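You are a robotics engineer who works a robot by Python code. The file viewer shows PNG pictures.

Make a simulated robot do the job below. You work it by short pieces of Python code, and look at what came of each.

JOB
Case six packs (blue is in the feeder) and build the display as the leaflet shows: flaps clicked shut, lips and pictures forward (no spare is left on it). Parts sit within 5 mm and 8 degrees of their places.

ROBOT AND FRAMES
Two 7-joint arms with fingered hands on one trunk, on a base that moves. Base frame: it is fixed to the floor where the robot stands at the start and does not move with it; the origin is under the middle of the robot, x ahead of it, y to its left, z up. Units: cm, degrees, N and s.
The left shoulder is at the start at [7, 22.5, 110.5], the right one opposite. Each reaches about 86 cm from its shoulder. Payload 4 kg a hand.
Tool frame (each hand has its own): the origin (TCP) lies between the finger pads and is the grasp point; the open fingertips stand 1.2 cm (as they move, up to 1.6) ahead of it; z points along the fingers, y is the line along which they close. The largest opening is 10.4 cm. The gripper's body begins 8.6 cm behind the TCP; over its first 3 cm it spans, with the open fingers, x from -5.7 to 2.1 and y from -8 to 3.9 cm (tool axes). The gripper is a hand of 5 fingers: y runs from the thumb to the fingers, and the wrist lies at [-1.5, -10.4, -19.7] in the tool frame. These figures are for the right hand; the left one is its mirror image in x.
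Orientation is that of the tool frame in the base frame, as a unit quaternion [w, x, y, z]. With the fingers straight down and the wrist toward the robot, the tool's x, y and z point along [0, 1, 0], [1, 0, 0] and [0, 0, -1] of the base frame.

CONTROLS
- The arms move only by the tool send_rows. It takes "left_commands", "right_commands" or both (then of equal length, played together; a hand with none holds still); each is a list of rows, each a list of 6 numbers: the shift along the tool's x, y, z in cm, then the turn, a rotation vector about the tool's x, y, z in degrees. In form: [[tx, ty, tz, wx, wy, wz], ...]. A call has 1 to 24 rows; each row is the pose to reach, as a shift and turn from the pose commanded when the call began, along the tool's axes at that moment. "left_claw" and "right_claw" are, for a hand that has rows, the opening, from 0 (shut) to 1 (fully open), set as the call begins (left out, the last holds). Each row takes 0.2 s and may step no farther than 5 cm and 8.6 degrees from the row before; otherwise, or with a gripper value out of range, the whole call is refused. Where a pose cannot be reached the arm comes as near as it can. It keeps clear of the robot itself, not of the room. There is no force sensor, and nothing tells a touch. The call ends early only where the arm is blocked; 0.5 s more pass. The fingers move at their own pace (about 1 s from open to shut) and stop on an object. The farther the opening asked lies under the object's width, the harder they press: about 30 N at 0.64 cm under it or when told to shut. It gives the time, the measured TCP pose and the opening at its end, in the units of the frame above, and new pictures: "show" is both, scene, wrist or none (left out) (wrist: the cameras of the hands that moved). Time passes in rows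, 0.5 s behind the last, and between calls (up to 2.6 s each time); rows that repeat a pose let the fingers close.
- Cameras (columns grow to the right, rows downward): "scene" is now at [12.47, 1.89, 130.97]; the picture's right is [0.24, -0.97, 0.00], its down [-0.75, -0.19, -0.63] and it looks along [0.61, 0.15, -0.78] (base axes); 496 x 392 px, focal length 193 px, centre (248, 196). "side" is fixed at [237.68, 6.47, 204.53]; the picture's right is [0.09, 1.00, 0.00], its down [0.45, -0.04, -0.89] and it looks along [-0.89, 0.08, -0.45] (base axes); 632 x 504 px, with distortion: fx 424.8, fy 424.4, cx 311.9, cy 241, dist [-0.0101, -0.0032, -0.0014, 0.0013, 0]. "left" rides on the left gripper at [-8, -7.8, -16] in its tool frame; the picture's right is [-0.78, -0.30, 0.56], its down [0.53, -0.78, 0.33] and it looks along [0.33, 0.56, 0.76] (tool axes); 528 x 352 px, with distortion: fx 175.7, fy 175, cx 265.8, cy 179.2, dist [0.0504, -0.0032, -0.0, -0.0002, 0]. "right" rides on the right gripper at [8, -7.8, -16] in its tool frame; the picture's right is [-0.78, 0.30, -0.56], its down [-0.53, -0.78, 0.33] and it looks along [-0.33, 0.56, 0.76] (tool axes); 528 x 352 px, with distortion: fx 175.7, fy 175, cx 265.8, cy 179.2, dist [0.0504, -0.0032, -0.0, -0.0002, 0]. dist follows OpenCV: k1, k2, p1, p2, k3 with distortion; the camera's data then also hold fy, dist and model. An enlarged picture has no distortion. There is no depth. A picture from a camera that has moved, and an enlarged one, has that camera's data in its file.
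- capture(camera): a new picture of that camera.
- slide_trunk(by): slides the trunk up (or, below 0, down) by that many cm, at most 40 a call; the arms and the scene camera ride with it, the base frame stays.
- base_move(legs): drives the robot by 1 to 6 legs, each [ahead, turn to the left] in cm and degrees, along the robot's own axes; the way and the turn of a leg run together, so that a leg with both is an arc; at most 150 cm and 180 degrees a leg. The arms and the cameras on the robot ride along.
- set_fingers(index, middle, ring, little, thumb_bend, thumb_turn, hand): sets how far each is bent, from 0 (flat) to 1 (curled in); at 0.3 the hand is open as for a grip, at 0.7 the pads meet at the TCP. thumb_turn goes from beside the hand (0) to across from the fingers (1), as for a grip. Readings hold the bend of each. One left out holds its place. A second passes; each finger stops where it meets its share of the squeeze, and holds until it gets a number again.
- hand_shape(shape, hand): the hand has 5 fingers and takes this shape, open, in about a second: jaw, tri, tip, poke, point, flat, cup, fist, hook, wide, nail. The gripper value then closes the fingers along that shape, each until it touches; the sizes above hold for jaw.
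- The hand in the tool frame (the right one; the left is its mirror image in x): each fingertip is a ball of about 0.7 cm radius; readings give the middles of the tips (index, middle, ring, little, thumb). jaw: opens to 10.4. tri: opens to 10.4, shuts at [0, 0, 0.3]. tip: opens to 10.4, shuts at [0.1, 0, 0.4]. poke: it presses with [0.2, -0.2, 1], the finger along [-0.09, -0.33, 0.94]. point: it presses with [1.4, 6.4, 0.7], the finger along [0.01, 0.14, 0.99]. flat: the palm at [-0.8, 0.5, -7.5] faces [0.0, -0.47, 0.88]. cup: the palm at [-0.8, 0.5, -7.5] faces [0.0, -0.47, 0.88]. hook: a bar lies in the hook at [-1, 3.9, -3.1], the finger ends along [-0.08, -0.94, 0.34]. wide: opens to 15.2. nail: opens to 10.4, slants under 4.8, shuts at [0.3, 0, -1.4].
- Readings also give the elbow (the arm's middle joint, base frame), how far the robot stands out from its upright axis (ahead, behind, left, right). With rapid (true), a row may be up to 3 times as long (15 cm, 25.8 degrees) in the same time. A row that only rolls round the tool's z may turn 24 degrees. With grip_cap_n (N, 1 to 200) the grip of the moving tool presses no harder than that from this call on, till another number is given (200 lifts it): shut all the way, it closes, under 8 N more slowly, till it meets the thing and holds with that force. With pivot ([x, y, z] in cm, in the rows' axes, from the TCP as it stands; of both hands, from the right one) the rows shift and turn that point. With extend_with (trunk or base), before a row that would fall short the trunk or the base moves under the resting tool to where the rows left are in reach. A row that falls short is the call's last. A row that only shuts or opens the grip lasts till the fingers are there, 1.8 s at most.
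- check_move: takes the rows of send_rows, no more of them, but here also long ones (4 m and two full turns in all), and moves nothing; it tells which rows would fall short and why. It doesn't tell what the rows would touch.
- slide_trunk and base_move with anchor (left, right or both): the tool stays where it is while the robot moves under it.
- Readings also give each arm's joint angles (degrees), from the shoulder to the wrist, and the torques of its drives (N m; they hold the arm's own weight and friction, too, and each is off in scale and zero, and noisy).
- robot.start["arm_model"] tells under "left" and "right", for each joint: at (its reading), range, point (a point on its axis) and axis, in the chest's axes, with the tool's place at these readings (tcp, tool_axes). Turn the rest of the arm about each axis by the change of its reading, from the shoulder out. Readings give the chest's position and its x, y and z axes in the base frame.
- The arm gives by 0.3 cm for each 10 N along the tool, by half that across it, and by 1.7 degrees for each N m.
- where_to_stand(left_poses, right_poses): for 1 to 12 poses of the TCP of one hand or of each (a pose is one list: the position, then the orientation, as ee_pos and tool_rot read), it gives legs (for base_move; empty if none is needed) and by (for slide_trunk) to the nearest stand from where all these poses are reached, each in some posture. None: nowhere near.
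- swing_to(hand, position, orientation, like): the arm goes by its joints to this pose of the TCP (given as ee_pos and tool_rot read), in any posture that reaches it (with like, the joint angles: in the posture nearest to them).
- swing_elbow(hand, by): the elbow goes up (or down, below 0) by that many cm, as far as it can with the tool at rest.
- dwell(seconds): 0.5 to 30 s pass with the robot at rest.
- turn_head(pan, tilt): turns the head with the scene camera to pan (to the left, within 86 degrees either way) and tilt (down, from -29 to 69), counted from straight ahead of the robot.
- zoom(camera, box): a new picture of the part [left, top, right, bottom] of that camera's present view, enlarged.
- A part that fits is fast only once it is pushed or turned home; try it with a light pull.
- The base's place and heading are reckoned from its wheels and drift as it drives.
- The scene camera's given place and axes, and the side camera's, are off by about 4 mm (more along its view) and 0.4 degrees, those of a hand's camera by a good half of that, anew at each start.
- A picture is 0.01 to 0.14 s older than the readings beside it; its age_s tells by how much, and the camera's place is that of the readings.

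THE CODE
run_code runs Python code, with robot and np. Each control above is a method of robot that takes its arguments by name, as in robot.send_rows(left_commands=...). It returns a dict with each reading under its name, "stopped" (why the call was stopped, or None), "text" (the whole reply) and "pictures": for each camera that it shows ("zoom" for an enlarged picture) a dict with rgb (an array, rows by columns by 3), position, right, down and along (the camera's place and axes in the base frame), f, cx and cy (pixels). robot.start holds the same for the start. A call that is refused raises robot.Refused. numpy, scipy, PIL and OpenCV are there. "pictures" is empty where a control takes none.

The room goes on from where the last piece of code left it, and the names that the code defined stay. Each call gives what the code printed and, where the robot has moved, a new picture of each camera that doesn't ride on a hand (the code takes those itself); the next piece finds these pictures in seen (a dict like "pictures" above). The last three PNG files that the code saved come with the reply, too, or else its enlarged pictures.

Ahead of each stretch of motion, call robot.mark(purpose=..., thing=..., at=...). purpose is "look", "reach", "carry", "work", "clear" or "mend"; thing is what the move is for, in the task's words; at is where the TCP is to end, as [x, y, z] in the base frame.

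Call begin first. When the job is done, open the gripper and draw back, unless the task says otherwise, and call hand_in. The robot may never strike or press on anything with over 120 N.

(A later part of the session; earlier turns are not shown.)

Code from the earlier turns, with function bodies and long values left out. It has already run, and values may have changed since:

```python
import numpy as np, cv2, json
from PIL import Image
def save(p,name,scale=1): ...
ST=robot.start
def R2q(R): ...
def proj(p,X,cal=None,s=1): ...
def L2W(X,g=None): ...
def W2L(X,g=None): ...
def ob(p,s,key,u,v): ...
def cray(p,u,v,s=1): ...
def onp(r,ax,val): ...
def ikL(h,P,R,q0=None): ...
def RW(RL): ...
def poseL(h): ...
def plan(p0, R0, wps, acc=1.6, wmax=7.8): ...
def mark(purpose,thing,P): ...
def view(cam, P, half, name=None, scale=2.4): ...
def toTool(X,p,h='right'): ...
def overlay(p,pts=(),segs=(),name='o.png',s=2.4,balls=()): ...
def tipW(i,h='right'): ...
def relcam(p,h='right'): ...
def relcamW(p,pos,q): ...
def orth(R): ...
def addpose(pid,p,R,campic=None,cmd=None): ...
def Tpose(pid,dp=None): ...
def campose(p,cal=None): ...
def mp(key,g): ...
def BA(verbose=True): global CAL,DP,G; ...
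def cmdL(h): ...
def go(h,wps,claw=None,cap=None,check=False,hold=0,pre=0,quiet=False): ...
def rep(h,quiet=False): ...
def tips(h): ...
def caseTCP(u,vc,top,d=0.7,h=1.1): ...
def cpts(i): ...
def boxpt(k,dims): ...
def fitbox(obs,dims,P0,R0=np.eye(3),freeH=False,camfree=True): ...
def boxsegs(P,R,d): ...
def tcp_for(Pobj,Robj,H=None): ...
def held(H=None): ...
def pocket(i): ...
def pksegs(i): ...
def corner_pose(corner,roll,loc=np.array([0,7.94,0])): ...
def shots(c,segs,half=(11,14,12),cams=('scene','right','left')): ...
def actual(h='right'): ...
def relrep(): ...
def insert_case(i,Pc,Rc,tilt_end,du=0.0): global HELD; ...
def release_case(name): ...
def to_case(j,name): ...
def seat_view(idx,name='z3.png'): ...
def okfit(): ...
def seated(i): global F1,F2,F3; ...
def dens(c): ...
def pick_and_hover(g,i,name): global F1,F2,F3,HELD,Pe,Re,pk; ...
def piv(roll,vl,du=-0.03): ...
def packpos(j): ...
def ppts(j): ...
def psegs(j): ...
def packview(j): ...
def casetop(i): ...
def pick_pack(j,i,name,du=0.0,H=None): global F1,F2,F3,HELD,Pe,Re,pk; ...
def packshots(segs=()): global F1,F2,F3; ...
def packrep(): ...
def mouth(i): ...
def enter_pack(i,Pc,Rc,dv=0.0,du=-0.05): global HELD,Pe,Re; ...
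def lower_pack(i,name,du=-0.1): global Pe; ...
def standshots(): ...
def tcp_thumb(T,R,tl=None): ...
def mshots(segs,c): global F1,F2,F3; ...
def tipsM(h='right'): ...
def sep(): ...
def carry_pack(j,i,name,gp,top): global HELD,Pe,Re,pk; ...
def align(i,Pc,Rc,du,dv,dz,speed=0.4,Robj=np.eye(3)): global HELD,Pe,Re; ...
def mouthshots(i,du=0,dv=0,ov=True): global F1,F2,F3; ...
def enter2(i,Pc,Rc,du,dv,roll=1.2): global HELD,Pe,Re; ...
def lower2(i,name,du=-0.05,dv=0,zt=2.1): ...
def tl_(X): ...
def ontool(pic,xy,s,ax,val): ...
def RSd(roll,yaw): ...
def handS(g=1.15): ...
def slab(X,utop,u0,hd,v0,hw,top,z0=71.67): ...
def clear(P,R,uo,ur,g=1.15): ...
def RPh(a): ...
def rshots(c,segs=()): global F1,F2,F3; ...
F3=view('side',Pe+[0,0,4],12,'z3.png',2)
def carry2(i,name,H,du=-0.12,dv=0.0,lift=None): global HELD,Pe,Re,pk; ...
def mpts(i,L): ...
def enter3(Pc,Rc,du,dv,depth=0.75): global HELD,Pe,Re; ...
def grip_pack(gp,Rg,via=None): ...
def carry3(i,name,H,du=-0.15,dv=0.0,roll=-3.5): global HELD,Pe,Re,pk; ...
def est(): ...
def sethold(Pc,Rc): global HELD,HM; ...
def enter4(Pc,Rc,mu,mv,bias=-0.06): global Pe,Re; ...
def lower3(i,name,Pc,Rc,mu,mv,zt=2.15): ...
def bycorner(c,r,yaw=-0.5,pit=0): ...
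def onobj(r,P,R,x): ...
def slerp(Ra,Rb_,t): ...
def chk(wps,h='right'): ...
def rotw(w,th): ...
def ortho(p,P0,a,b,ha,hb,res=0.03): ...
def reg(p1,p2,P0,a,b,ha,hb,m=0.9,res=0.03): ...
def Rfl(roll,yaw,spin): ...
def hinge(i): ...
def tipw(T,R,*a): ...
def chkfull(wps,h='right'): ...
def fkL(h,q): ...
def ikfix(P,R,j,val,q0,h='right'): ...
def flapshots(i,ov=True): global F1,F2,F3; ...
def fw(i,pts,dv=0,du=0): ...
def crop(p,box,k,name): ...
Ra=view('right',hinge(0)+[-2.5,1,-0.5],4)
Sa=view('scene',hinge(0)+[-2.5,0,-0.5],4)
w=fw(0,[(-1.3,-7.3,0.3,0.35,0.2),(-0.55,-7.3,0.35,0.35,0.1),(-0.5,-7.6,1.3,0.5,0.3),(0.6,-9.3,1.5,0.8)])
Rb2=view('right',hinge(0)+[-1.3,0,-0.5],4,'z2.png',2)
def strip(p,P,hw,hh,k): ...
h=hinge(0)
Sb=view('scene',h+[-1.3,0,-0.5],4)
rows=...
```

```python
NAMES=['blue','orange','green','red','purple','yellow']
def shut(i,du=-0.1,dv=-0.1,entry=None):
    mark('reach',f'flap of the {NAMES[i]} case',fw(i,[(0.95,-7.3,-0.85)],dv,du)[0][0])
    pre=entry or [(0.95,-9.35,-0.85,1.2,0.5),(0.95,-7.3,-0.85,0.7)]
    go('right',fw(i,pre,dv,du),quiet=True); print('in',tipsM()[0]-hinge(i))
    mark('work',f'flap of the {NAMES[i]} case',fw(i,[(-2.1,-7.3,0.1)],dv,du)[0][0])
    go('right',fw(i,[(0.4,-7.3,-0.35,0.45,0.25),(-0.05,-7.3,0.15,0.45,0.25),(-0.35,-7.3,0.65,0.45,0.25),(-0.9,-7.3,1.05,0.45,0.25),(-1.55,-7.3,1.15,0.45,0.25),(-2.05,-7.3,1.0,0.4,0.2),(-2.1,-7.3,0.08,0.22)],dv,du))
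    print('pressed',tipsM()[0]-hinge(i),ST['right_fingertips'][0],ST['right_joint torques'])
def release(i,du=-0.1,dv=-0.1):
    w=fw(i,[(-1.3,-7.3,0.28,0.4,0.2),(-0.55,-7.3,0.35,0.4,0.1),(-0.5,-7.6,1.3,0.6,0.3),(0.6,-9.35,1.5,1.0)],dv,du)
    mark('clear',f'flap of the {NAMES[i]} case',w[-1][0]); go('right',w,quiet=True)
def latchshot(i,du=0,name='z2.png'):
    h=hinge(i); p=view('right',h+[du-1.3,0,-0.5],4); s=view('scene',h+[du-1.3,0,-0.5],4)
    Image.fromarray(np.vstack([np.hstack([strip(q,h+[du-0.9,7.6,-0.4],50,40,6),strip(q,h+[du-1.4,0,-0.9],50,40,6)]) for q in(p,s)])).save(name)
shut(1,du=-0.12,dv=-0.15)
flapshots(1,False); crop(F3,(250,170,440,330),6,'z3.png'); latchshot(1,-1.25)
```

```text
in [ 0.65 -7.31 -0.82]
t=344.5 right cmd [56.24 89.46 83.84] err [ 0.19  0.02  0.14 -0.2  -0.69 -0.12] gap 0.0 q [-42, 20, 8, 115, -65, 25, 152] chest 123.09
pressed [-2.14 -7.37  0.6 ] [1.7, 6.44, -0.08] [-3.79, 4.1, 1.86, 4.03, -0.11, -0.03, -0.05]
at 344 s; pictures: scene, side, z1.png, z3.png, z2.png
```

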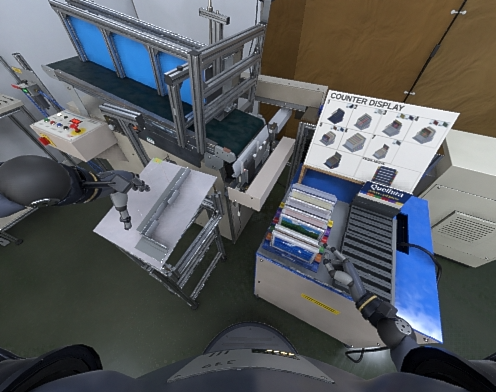

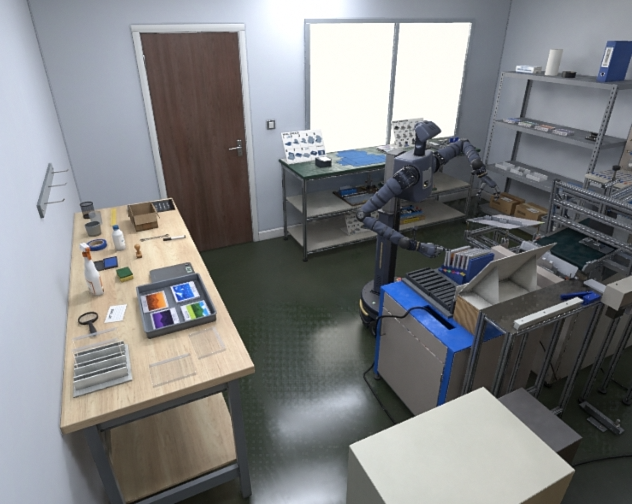

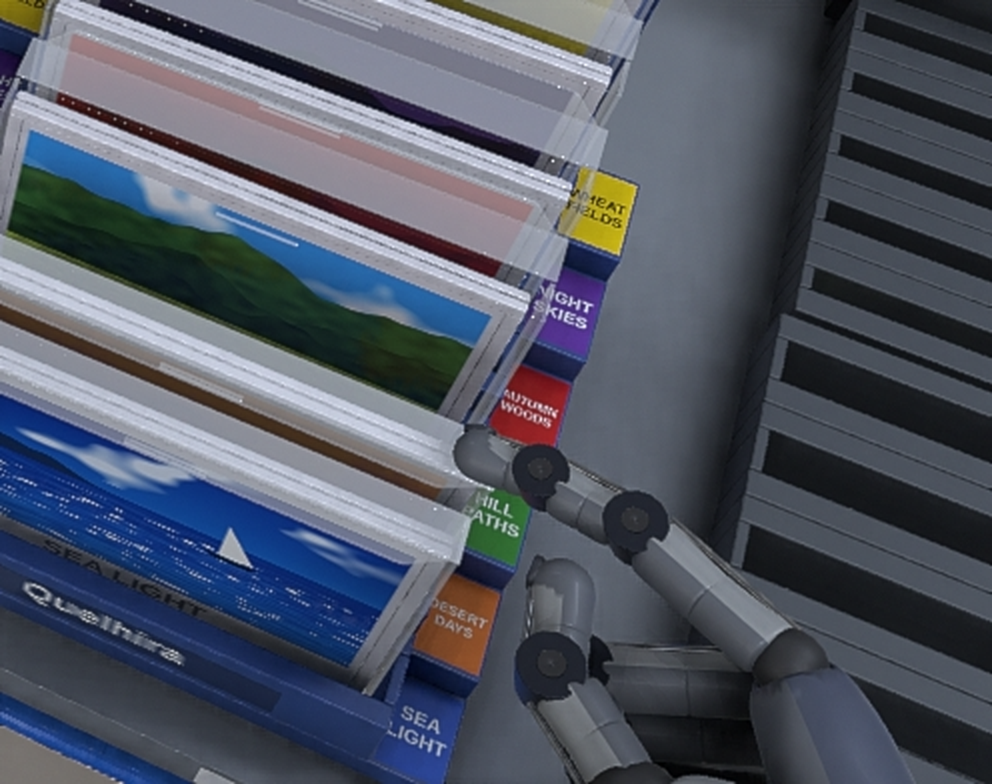

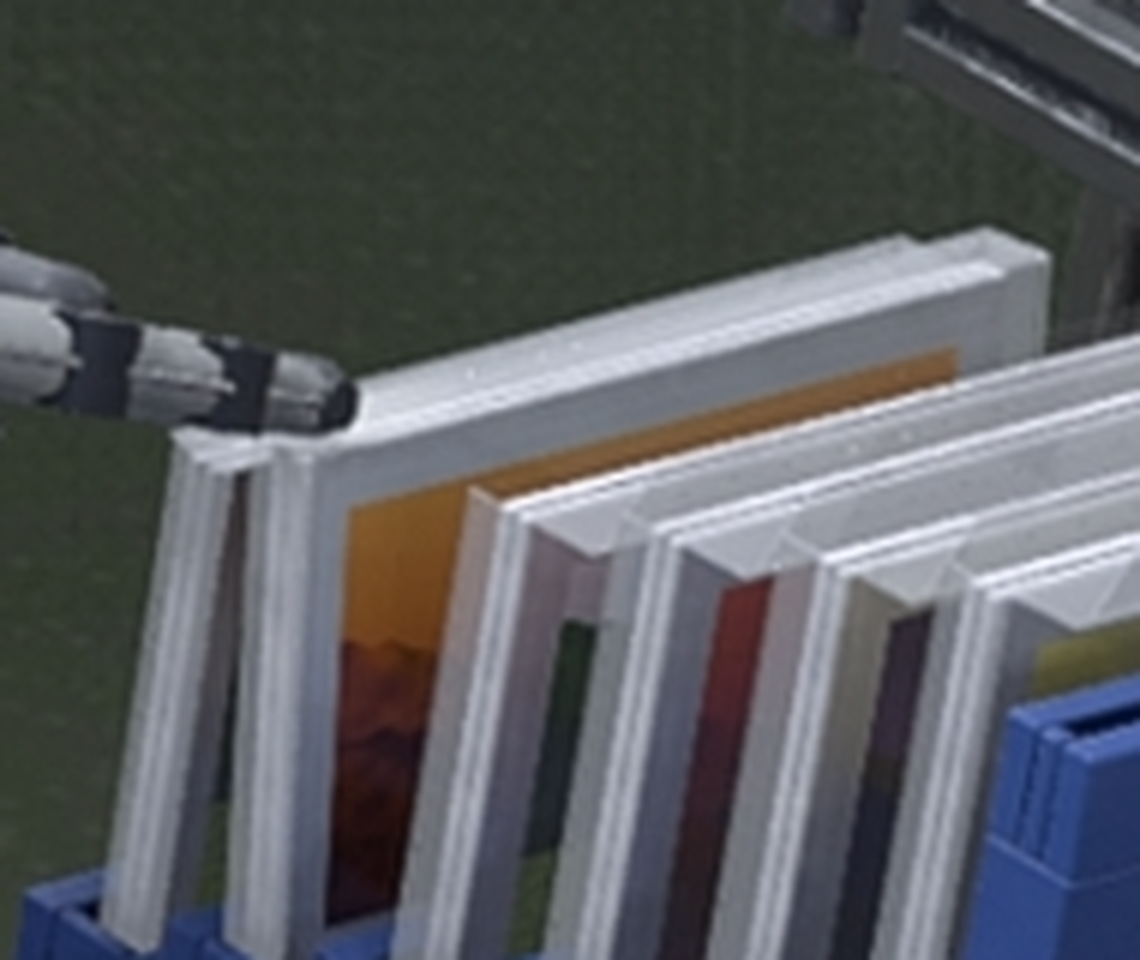

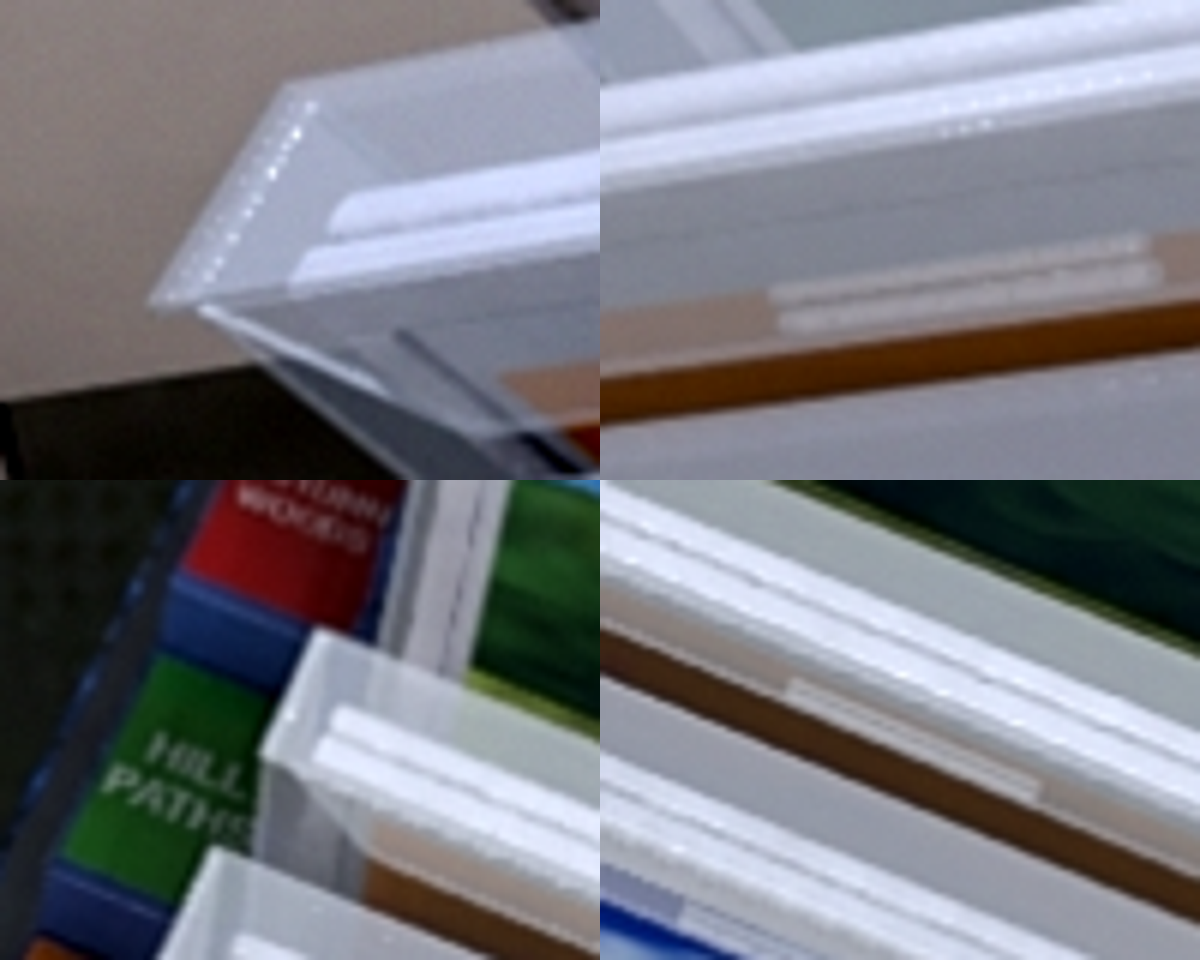

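```python
release(1,du=-0.12,dv=-0.15)
latchshot(1,0,'z1.png')
shut(2,du=-0.08,dv=-0.1)
F3=view('side',hinge(2)+[0,-7.5,0],6); crop(F3,(230,150,440,330),6,'z3.png'); latchshot(2,-1.25)
```

```text
in [ 0.82 -7.41 -0.93]
t=351.2 right cmd [59.59 89.51 85.03] err [ 0.08 -0.06  0.23 -0.11 -0.54 -0.21] gap 0.0 q [-39, 32, 2, 114, -51, 16, 147] chest 123.14
pressed [-2.19 -7.5   0.58] [1.57, 6.44, -0.13] [-2.26, 6.0, 2.16, 4.19, -0.15, 0.0, -0.06]
at 351 s; pictures: scene, side, z1.png, z3.png, z2.png
```

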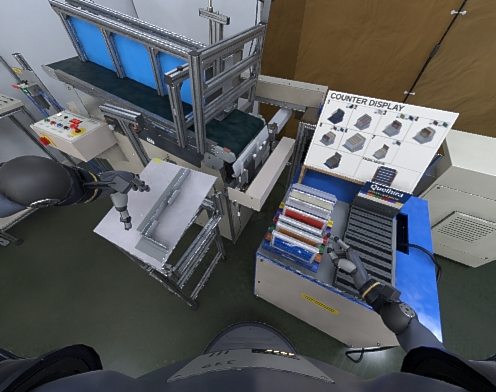

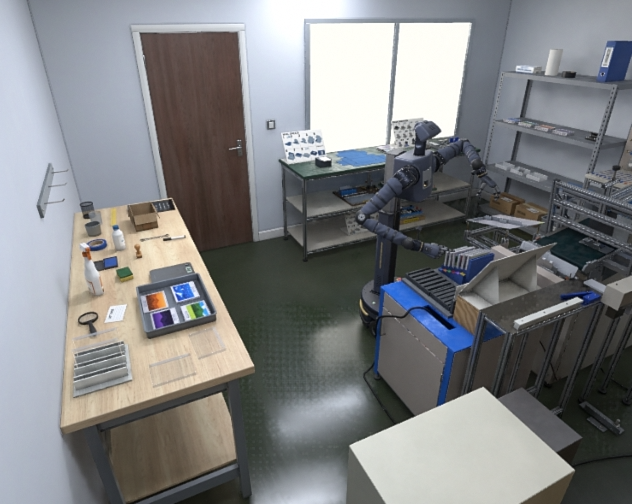

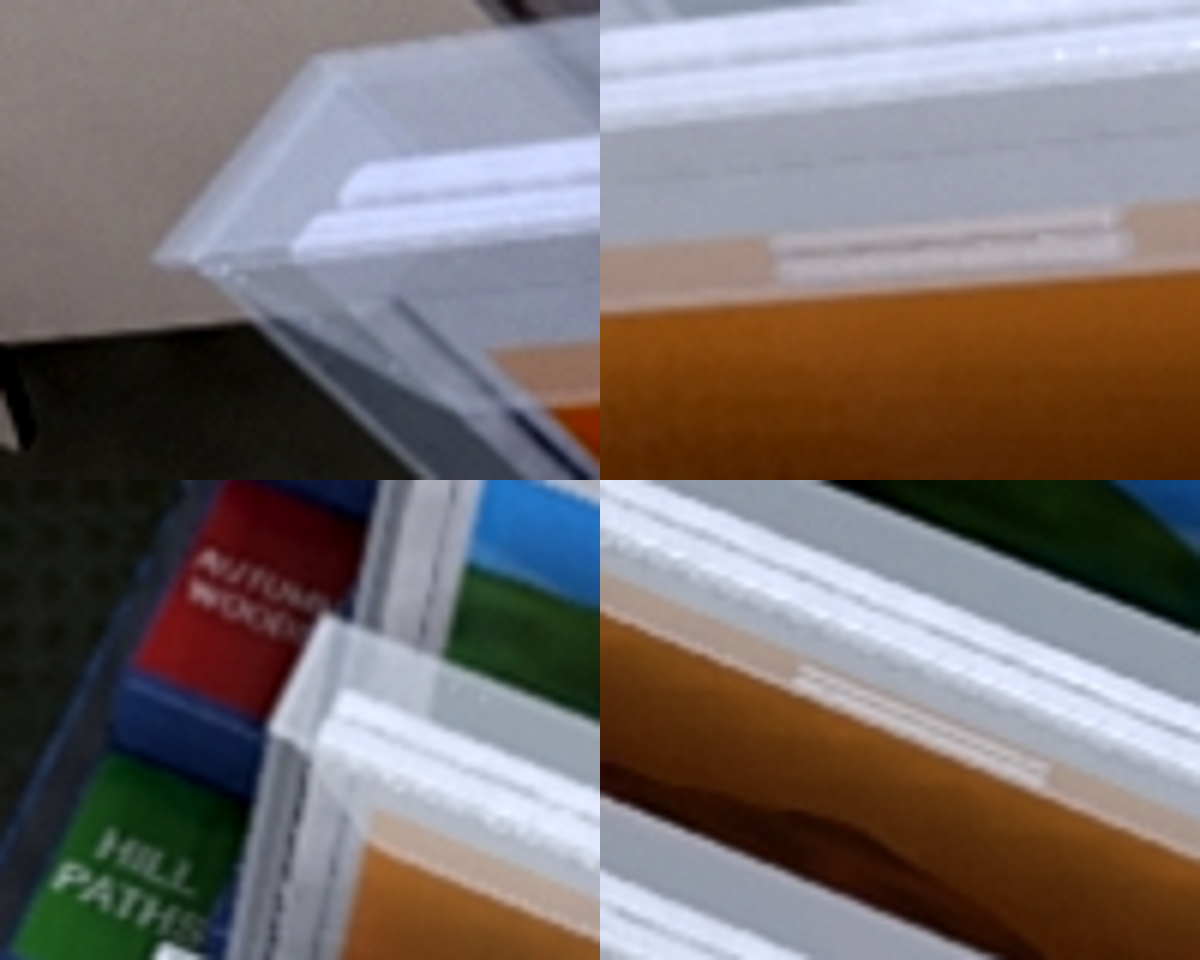

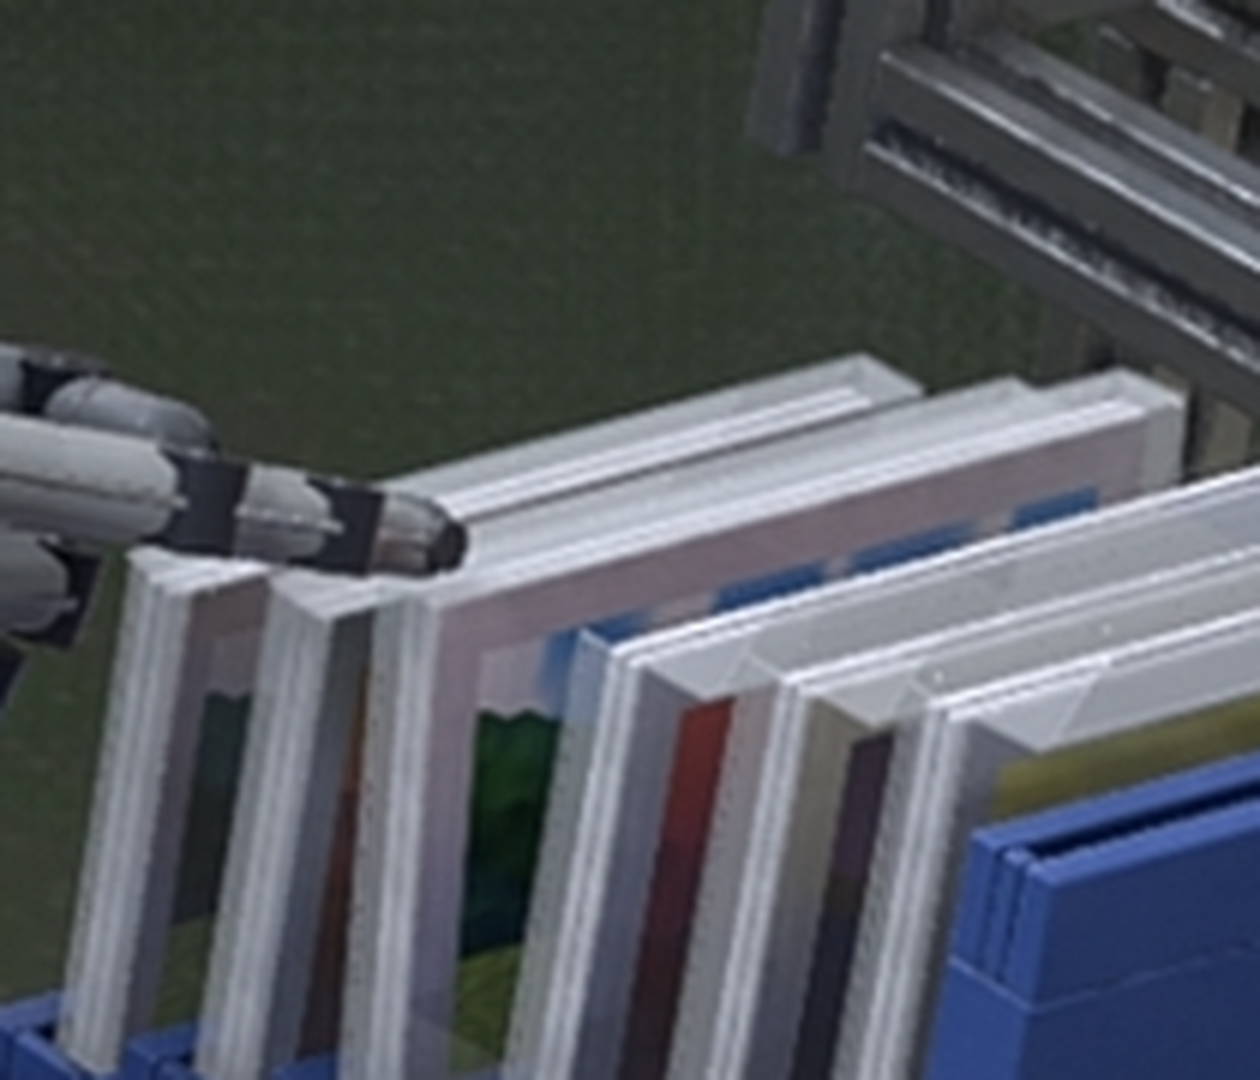

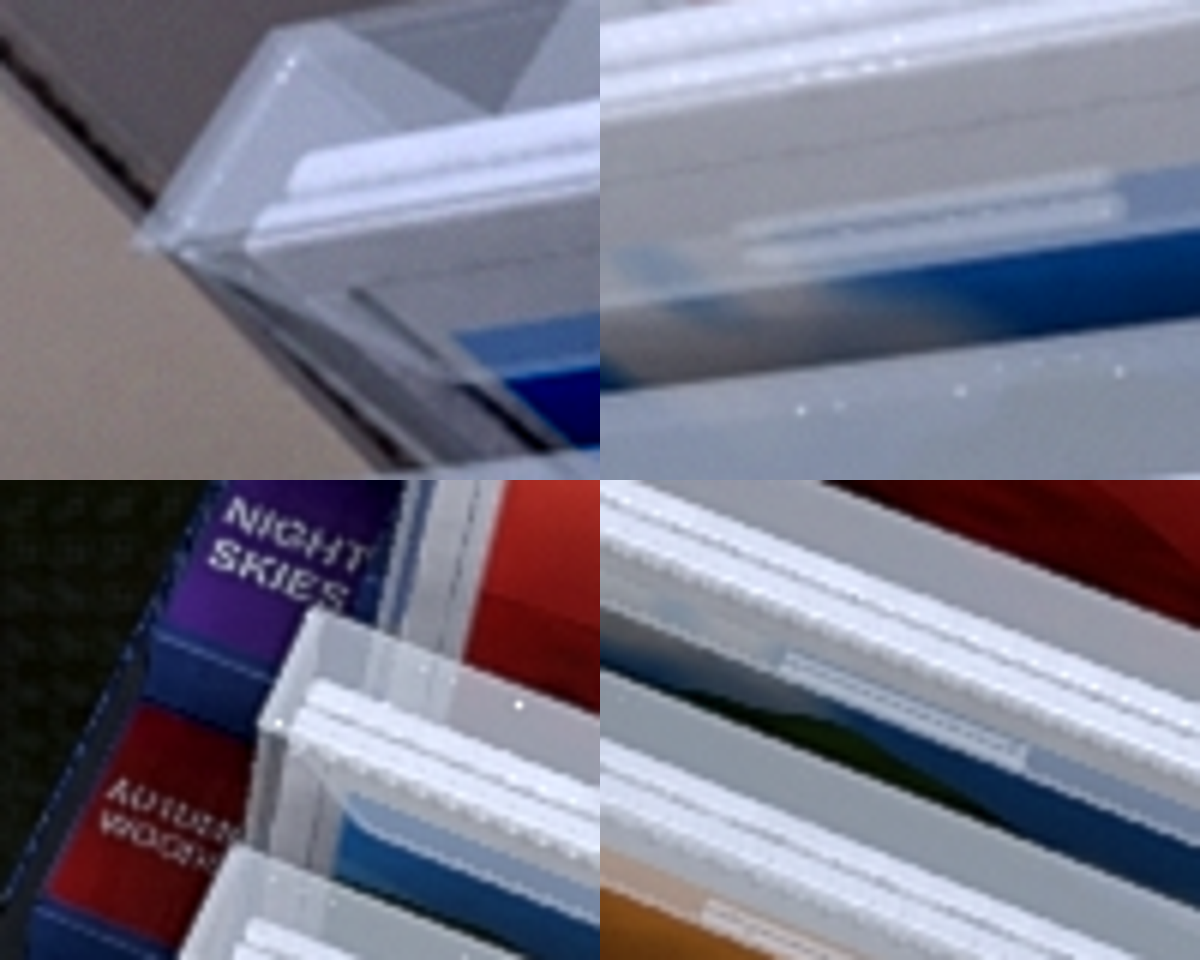

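```python
release(2,du=-0.08,dv=-0.1)
latchshot(2,0,'z1.png')
t=chk(fw(3,[(0.95,-9.35,-0.85,1.2,0.5),(0.95,-7.3,-0.85,0.7),(-0.35,-7.3,0.65,0.45),(-2.1,-7.3,0.08,0.4)])); print(t)
if 'every row' in t:
    shut(3,du=-0.05,dv=-0.03)
    F3=view('side',hinge(3)+[0,-7.5,0],6); crop(F3,(220,150,430,330),6,'z3.png'); latchshot(3,-1.25)
```

```text
every row is in reach
in [ 0.83 -7.52 -1.1 ]
t=358.4 right cmd [62.93 89.58 86.21] err [ 0.25 -0.23  0.25 -0.04 -0.65 -0.48] gap 0.0 q [-34, 39, 0, 113, -45, 12, 148] chest 123.22
pressed [-1.92 -7.65  0.66] [1.61, 6.51, -0.16] [-3.91, 6.86, 0.17, 4.14, -0.47, 0.67, -0.12]
at 358 s; pictures: scene, side, z1.png, z3.png, z2.png
```

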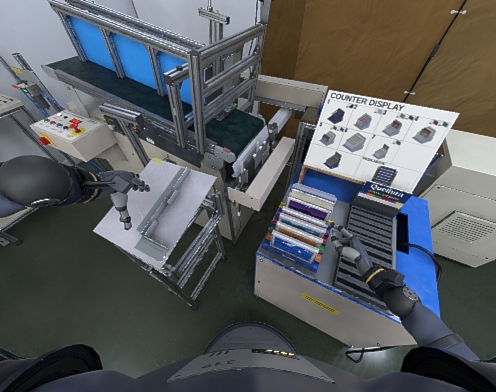

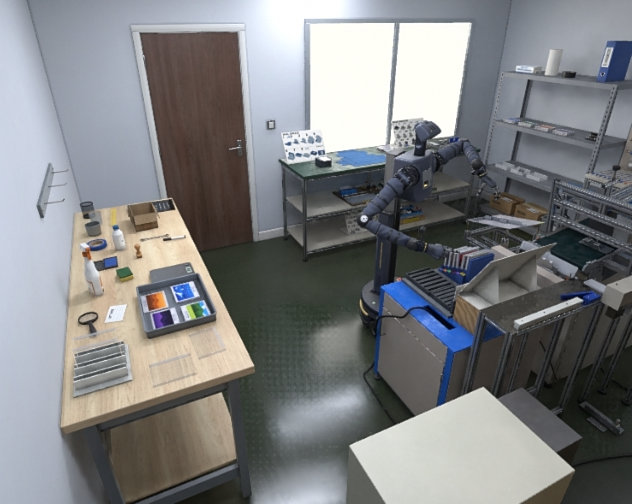

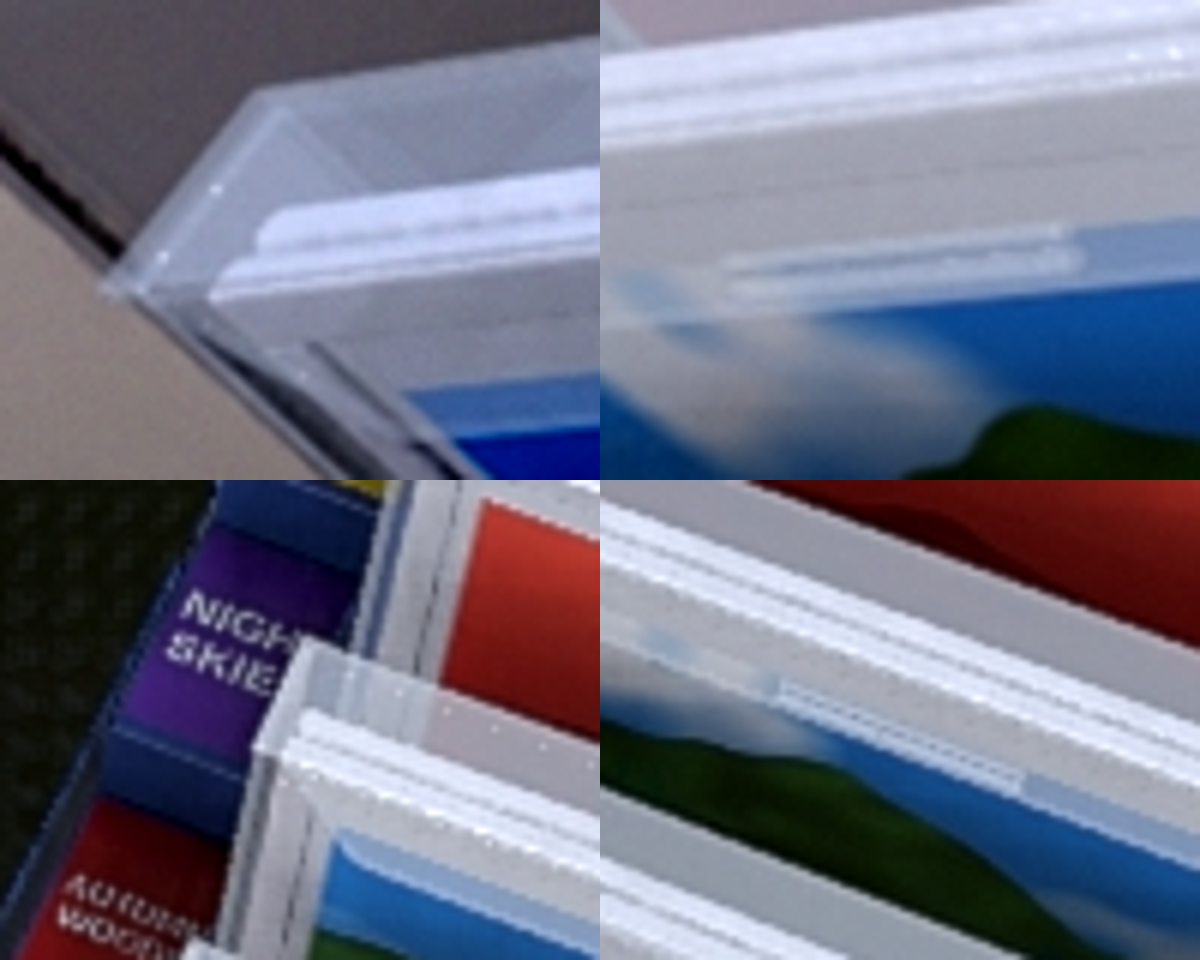

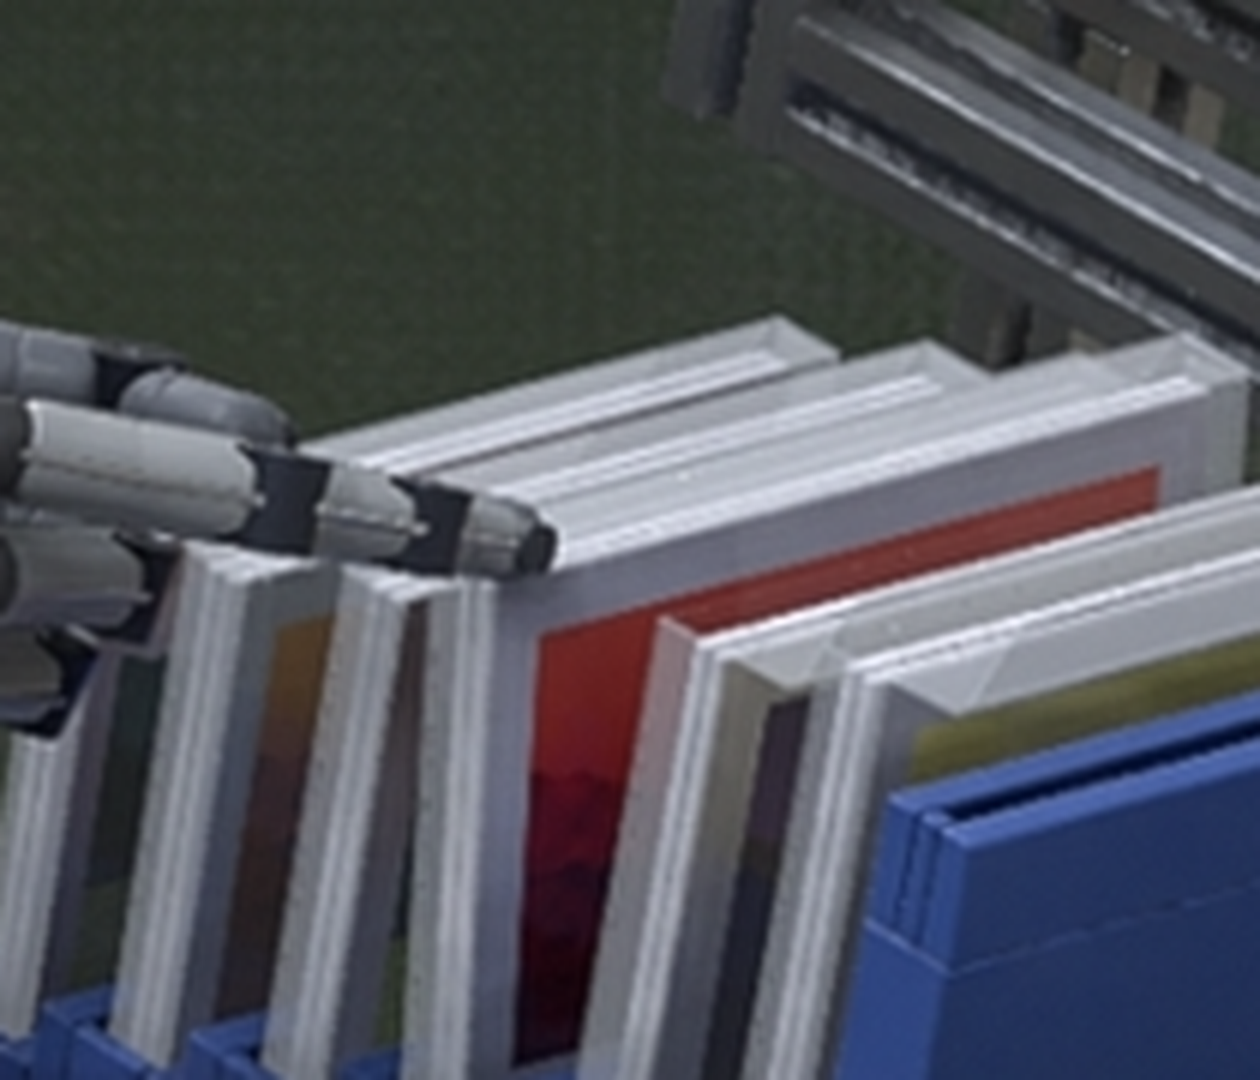

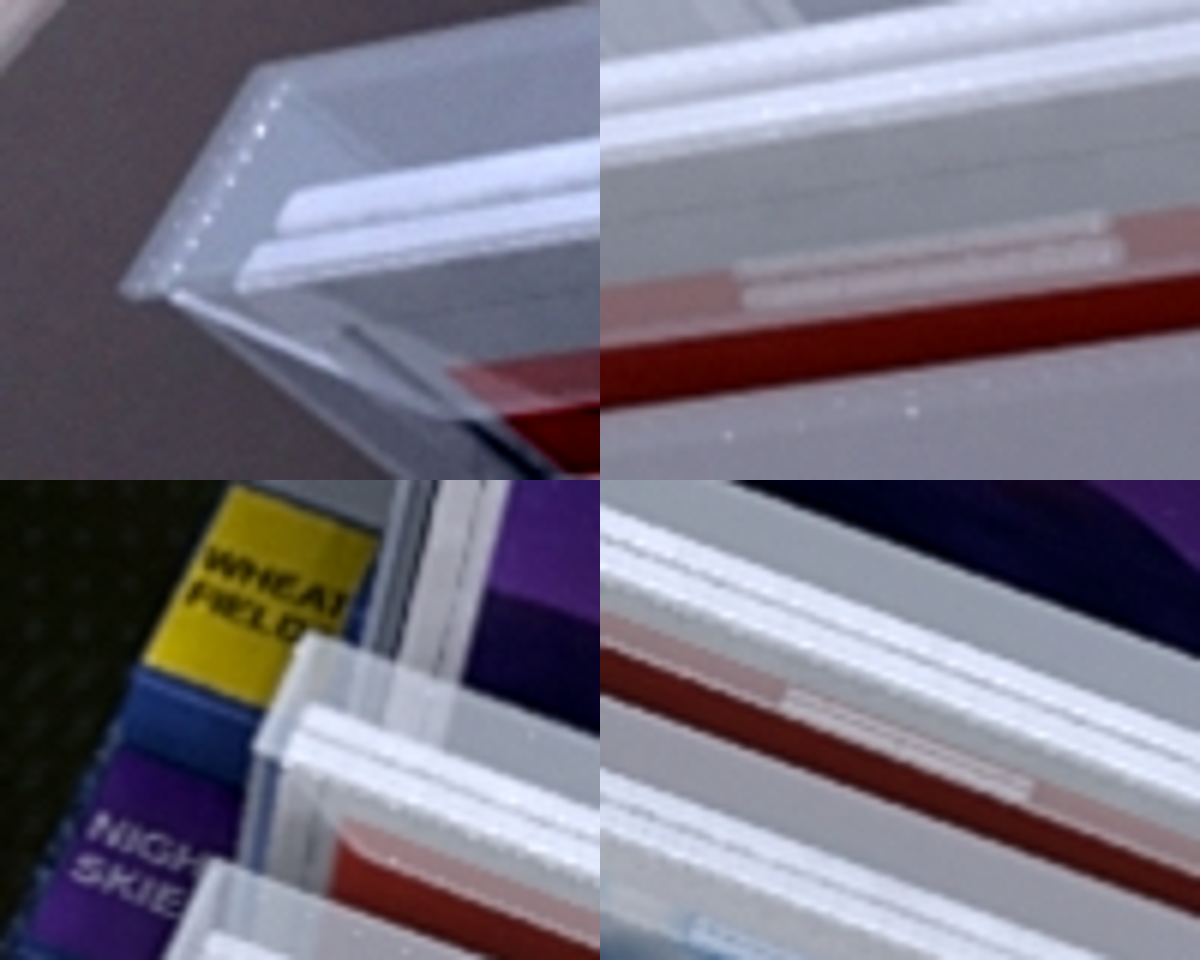

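```python
release(3,du=0.0,dv=0.0)
latchshot(3,0,'z1.png')
F3=view('side',hinge(3)+[0,-2,0],6); crop(F3,(190,160,400,340),6,'z3.png'); S0=view('scene',hinge(3)+[0,0,-1],12,'z2.png'); rep('right')
```

```text
t=360.7 right cmd [65.68 87.56 87.63] err [ 0.03 -0.   -0.12 -0.21 -0.09 -0.13] gap 9.6 q [-33, 44, 2, 111, -42, 14, 150] chest 123.21
at 361 s; pictures: scene, side, z1.png, z3.png, z2.png
```

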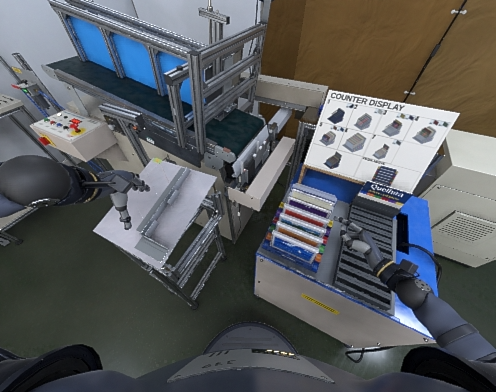

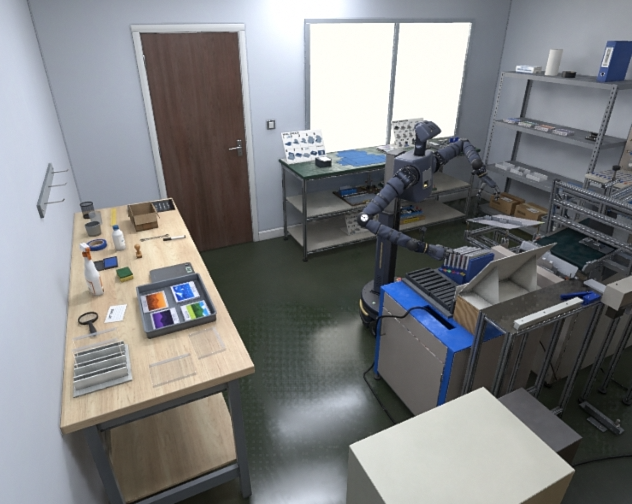

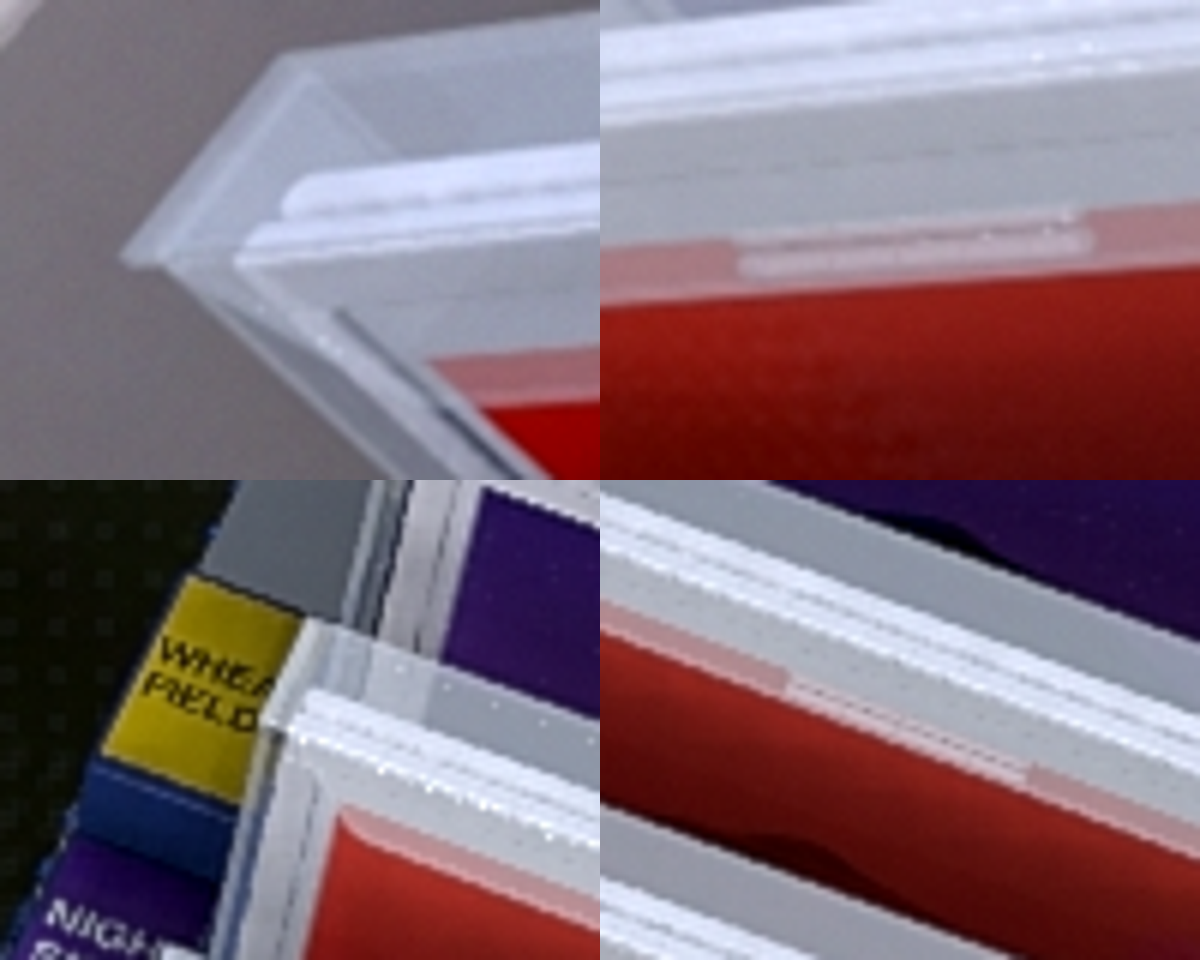

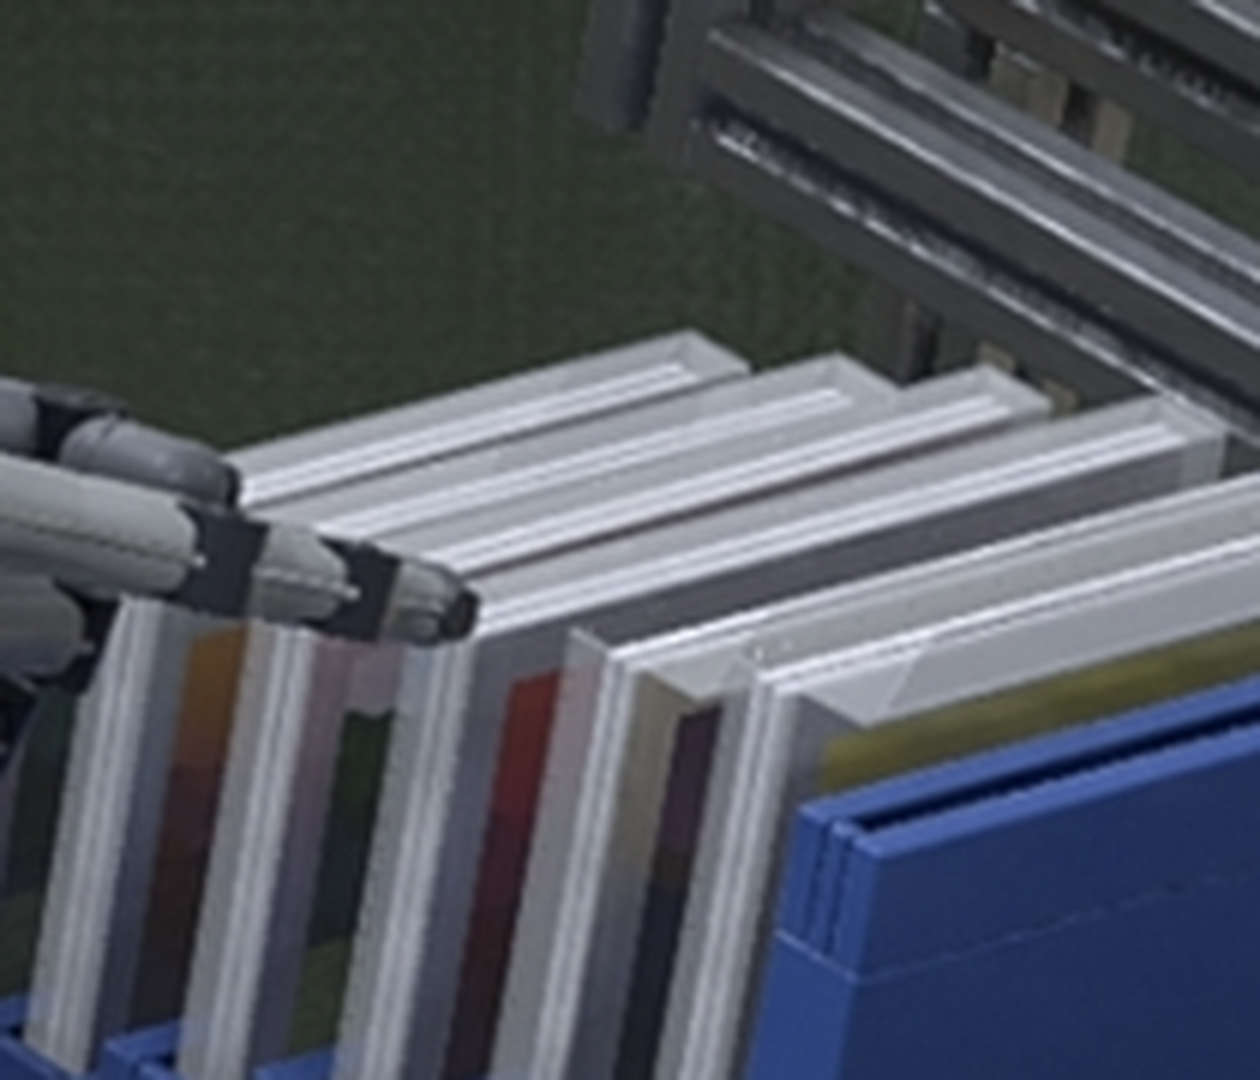

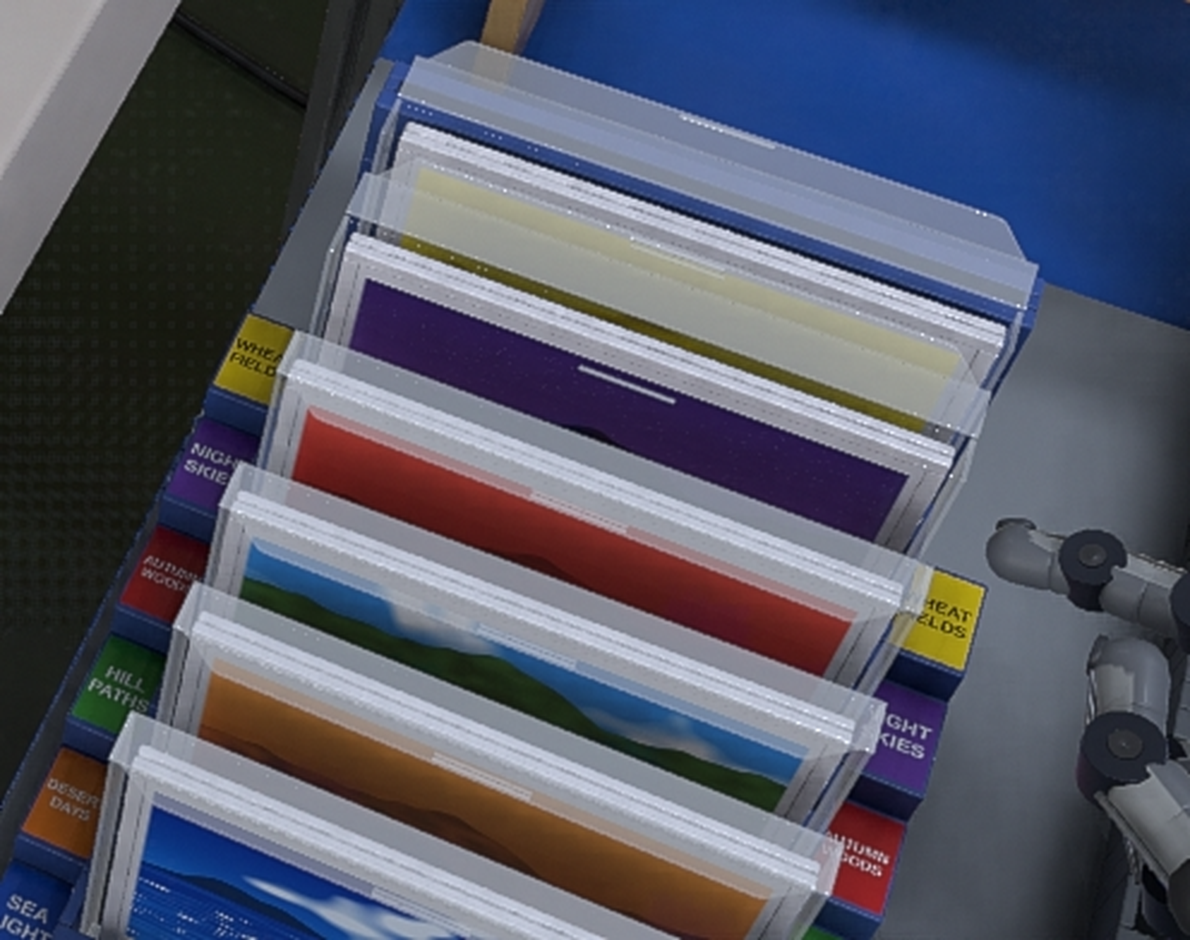

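```python
t=chk(fw(4,[(0.95,-9.35,-0.85,1.2,0.5),(0.95,-7.3,-0.85,0.7),(-0.35,-7.3,0.65,0.45),(-2.1,-7.3,0.08,0.4)])); print(t)
if 'every row' in t:
    shut(4,du=-0.05,dv=0.1)
    F3=view('side',hinge(4)+[0,-3,0],6); crop(F3,(190,160,400,340),6,'z3.png'); latchshot(4,-1.25)
```

```text
every row is in reach
in [ 0.64 -7.36 -1.09]
t=365.5 right cmd [66.25 89.71 87.4 ] err [ 0.5  -0.19  0.29  0.03 -0.64 -0.66] gap 0.01 q [-29, 45, -3, 111, -41, 10, 149] chest 123.22
pressed [-1.14 -7.57  0.78] [1.61, 7.04, -0.27] [-3.23, 7.54, -1.24, 4.96, -0.66, 1.89, -0.29]
at 365 s; pictures: scene, side, z3.png, z2.png
```

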